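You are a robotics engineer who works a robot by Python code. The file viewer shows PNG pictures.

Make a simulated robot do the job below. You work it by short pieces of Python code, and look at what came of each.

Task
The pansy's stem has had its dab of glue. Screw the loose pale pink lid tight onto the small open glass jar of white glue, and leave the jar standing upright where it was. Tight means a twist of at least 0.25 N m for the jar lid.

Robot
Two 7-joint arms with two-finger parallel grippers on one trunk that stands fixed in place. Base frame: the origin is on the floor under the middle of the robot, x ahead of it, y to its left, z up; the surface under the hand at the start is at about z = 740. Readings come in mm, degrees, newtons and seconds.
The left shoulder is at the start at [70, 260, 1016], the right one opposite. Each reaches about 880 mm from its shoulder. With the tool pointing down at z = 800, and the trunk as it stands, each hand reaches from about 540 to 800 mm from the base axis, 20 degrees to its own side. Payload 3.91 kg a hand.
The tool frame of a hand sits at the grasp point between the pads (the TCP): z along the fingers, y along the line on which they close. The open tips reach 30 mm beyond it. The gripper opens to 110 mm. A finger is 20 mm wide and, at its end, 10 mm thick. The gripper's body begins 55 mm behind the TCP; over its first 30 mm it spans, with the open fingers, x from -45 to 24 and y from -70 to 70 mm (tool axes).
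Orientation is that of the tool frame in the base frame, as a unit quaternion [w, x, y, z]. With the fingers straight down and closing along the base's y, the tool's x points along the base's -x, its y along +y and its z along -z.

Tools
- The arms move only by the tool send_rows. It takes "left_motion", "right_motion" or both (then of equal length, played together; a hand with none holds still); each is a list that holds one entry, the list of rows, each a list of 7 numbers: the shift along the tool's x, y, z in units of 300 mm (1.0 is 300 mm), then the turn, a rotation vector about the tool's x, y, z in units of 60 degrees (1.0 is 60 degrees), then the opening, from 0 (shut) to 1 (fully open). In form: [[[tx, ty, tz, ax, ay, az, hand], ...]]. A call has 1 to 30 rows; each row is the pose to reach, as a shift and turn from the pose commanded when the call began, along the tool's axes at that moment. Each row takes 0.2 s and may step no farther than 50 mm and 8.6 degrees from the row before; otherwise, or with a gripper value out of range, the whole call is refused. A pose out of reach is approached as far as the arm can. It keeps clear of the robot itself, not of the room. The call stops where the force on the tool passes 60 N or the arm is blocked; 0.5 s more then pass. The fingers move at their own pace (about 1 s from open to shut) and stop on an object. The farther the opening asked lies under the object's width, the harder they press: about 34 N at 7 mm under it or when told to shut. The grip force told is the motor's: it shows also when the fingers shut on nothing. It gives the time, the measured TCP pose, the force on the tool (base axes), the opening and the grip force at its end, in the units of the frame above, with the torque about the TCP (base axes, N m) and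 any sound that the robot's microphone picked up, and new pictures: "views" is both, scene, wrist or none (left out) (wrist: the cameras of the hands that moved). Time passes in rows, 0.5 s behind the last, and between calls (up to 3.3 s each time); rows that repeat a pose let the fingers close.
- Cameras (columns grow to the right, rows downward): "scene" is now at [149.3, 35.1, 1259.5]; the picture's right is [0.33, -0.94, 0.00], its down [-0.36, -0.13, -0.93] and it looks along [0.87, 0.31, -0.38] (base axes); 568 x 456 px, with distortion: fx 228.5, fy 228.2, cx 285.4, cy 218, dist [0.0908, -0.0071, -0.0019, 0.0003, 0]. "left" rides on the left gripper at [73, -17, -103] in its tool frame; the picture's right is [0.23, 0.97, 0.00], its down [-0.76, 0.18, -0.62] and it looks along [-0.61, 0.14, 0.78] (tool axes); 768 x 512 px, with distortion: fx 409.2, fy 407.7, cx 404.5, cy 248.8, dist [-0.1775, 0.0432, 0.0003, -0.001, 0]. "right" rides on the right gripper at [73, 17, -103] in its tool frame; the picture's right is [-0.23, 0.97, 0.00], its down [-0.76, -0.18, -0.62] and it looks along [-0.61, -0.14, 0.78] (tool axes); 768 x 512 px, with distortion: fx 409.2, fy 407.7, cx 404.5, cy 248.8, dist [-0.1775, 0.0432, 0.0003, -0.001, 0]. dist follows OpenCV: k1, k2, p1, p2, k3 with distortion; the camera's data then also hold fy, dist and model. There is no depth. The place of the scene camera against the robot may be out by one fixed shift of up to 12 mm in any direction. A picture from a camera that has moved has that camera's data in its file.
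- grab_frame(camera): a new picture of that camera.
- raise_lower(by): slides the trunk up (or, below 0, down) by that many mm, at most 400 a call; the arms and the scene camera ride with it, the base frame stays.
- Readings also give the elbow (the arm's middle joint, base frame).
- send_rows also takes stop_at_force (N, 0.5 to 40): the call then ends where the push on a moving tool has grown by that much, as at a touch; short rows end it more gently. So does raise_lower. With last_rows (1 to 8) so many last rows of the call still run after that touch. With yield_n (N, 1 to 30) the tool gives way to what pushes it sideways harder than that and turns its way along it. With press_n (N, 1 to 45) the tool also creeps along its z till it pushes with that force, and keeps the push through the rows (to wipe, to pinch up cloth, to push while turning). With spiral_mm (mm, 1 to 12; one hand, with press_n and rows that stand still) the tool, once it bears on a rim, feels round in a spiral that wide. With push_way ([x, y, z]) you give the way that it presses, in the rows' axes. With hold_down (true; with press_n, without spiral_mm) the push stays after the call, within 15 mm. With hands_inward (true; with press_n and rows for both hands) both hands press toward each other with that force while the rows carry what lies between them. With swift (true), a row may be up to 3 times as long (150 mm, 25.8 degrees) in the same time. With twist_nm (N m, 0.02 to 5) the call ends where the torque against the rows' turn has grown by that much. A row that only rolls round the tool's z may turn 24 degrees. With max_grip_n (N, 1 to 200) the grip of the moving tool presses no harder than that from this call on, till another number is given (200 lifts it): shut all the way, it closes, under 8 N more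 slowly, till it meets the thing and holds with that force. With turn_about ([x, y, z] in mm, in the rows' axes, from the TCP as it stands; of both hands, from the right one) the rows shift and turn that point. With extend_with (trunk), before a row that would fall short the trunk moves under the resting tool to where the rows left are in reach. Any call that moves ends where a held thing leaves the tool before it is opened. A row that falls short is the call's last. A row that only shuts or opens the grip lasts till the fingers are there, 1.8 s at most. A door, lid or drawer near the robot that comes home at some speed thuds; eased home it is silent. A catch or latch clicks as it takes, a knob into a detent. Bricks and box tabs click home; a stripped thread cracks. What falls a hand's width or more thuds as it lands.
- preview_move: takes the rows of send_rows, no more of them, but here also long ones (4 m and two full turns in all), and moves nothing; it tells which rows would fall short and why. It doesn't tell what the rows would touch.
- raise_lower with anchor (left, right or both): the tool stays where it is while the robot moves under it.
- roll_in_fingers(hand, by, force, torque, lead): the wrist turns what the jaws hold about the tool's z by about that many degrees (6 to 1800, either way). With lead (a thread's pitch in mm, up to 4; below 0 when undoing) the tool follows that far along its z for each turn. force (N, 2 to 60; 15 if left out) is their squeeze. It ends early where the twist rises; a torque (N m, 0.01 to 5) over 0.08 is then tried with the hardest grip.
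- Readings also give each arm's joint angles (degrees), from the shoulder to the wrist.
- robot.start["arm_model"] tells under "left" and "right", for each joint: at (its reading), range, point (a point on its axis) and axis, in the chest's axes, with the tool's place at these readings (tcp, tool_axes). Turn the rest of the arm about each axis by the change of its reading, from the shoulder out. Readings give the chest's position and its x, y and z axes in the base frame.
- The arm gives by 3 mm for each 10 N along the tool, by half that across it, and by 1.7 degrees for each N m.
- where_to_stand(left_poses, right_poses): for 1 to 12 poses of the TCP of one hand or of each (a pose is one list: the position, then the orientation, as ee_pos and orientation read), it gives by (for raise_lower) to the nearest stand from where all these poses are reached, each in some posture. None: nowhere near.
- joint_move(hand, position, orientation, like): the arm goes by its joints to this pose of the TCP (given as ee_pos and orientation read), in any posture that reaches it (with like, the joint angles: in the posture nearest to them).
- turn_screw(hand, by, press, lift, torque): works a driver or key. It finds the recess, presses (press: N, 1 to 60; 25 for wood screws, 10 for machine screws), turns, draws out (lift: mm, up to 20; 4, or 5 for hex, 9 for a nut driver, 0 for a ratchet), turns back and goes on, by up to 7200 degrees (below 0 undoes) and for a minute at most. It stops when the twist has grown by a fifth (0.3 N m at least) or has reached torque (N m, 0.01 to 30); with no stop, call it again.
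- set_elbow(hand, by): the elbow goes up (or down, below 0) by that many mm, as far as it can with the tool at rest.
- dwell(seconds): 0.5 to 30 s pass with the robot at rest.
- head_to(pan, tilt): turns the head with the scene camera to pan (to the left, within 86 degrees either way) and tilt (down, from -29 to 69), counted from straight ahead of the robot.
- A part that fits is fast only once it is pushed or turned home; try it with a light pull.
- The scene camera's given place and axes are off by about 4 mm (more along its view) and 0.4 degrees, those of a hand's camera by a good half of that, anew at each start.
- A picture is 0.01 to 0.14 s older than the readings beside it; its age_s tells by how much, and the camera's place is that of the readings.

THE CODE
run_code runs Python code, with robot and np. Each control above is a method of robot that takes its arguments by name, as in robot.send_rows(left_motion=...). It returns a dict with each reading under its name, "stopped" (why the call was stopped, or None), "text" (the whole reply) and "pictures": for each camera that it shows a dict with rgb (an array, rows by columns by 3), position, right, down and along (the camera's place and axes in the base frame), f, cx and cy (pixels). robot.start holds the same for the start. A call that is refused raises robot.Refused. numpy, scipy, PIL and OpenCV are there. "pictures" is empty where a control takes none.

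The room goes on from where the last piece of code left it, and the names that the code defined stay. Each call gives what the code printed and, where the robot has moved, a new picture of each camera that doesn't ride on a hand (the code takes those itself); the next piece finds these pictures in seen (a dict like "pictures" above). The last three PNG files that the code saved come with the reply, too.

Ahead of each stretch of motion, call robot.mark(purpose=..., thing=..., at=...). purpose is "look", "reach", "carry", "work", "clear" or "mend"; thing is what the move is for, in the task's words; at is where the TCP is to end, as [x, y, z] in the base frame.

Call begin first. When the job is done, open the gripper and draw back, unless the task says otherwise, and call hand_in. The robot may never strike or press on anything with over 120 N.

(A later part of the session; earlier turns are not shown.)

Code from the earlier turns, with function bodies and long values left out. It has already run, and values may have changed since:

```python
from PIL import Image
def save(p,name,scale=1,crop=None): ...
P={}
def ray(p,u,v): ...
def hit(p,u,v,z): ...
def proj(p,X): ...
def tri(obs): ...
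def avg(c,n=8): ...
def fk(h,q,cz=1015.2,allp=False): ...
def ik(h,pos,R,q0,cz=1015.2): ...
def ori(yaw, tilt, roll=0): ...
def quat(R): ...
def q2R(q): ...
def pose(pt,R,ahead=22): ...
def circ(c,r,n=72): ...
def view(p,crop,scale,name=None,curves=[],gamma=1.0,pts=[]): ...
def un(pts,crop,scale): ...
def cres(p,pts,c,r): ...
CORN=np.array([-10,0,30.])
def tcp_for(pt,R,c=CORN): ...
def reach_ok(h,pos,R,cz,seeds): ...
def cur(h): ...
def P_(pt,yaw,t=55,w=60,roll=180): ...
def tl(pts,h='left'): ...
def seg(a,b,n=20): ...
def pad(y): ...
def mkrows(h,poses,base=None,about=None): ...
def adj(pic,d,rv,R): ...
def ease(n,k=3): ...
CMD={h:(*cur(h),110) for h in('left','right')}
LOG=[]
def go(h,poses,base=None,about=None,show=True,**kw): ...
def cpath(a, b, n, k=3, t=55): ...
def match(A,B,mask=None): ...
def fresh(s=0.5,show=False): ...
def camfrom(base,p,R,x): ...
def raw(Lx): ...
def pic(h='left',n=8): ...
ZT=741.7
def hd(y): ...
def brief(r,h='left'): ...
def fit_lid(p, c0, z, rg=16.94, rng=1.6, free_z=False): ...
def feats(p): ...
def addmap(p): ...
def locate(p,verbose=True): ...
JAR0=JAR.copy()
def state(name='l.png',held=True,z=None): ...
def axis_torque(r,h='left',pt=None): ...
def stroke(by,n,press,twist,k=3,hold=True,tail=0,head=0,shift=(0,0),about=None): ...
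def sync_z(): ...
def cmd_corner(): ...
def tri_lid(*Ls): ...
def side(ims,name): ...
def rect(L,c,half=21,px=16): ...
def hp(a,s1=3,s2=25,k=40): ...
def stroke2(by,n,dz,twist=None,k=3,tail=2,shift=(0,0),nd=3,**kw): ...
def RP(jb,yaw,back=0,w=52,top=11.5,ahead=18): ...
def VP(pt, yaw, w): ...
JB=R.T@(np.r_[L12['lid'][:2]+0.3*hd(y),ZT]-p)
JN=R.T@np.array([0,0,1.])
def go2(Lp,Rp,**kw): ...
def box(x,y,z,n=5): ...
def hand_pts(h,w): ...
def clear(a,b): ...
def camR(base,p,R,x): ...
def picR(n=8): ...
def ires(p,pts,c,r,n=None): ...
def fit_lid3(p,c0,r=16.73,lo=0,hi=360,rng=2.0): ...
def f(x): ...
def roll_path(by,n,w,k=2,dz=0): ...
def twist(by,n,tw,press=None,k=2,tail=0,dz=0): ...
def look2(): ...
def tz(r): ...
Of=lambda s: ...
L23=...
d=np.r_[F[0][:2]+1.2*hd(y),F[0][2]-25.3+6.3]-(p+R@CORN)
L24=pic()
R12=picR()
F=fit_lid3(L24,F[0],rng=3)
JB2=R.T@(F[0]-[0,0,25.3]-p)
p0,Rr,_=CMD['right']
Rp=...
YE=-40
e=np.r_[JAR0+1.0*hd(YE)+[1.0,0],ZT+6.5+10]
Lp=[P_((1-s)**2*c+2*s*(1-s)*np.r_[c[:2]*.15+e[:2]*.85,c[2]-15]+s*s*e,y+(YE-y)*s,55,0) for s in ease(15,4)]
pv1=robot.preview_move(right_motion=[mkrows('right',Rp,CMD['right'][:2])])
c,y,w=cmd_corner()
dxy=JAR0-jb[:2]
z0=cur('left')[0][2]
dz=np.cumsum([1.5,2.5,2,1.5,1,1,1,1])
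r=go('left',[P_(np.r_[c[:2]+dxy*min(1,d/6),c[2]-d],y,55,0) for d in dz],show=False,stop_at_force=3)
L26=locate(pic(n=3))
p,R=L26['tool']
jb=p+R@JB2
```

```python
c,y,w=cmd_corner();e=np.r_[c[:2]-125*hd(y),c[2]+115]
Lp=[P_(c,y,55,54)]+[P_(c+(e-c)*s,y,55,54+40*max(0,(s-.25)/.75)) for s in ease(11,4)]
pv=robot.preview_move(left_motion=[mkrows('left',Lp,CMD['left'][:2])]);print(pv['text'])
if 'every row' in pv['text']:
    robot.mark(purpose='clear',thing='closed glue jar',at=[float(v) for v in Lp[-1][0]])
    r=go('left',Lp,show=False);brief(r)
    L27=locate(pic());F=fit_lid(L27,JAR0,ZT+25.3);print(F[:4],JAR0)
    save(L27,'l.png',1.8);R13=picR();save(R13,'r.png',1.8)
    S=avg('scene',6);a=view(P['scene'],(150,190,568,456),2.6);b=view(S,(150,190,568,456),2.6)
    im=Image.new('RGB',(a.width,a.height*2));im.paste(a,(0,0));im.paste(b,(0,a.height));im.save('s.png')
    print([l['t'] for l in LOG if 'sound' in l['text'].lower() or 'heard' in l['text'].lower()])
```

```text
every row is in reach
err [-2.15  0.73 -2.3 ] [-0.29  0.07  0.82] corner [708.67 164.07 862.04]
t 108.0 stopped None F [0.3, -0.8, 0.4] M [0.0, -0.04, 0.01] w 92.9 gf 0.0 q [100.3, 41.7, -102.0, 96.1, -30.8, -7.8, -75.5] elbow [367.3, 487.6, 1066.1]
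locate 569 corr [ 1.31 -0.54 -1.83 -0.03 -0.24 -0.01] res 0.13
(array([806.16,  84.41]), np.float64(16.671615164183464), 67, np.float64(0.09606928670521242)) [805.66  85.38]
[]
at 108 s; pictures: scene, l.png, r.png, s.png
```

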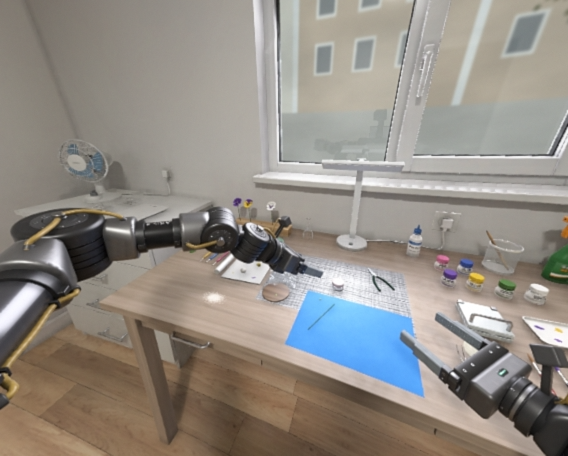

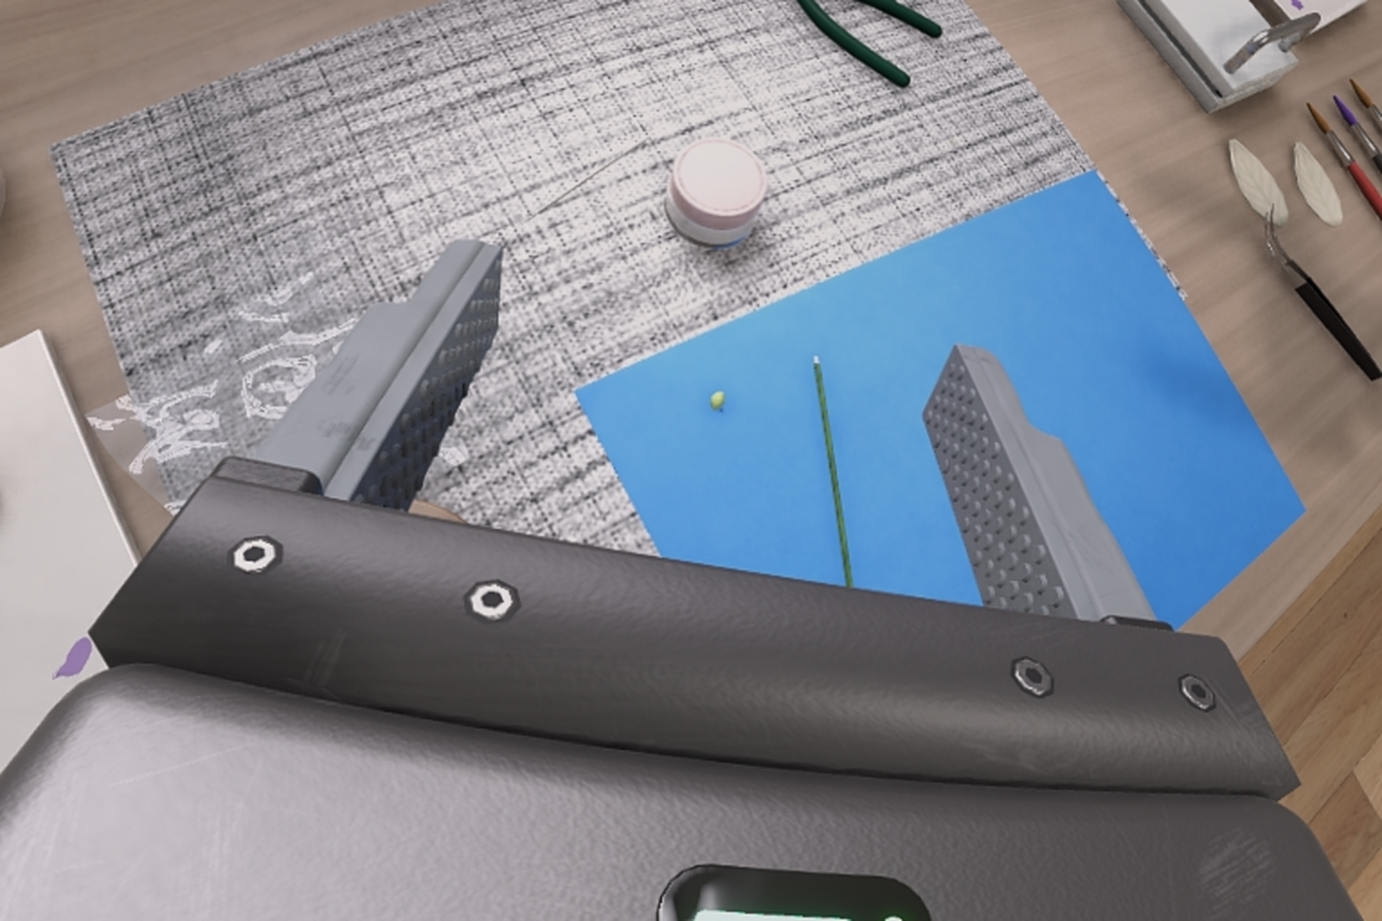

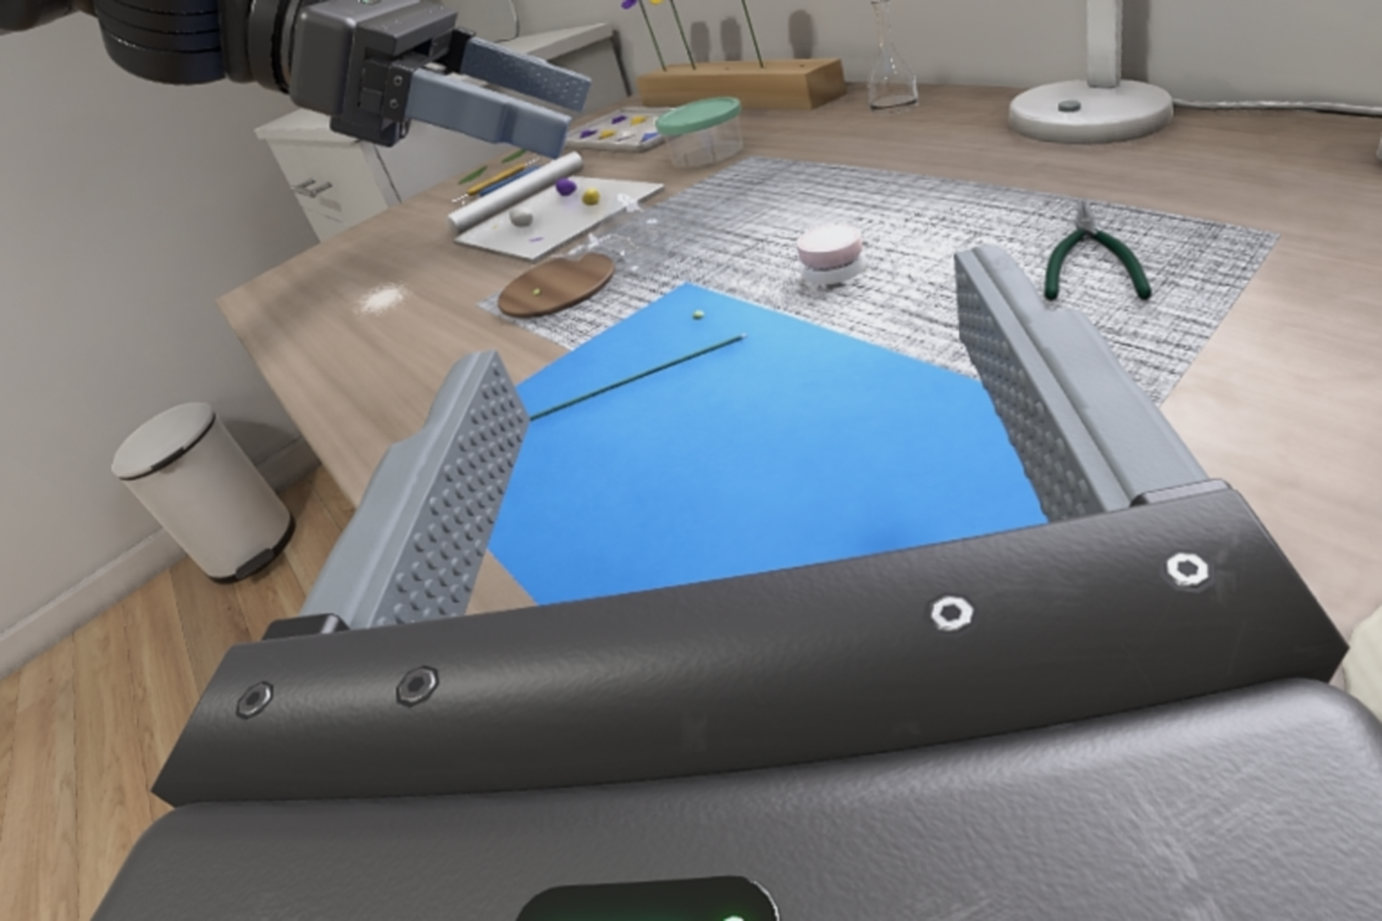

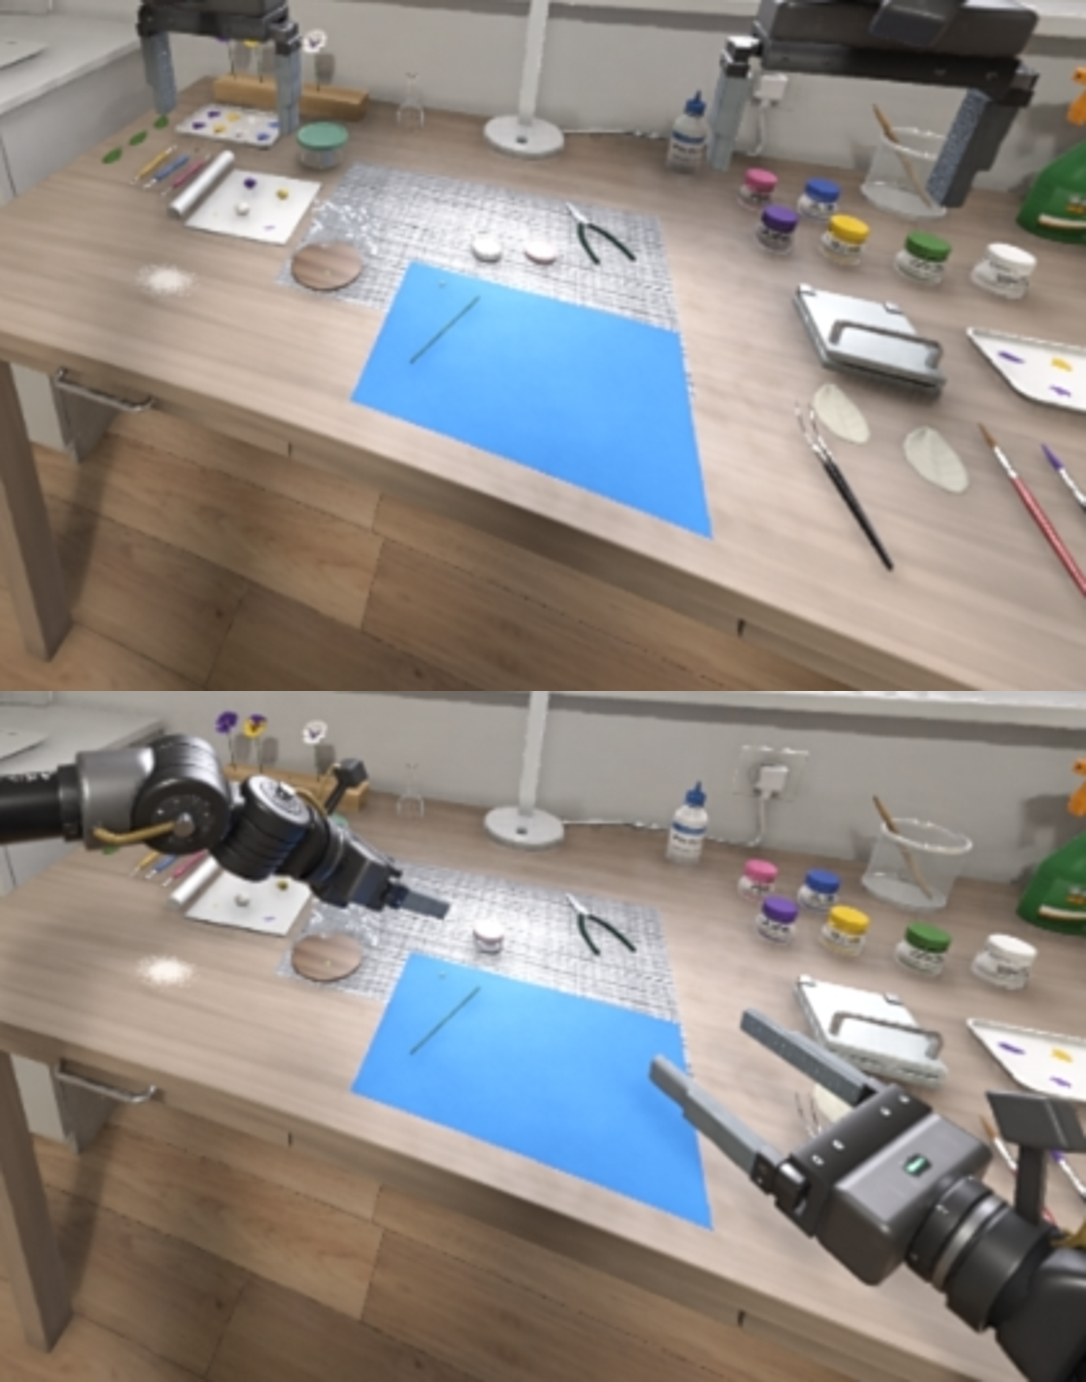

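Request:
hand_in()

```text
Handed in.
```

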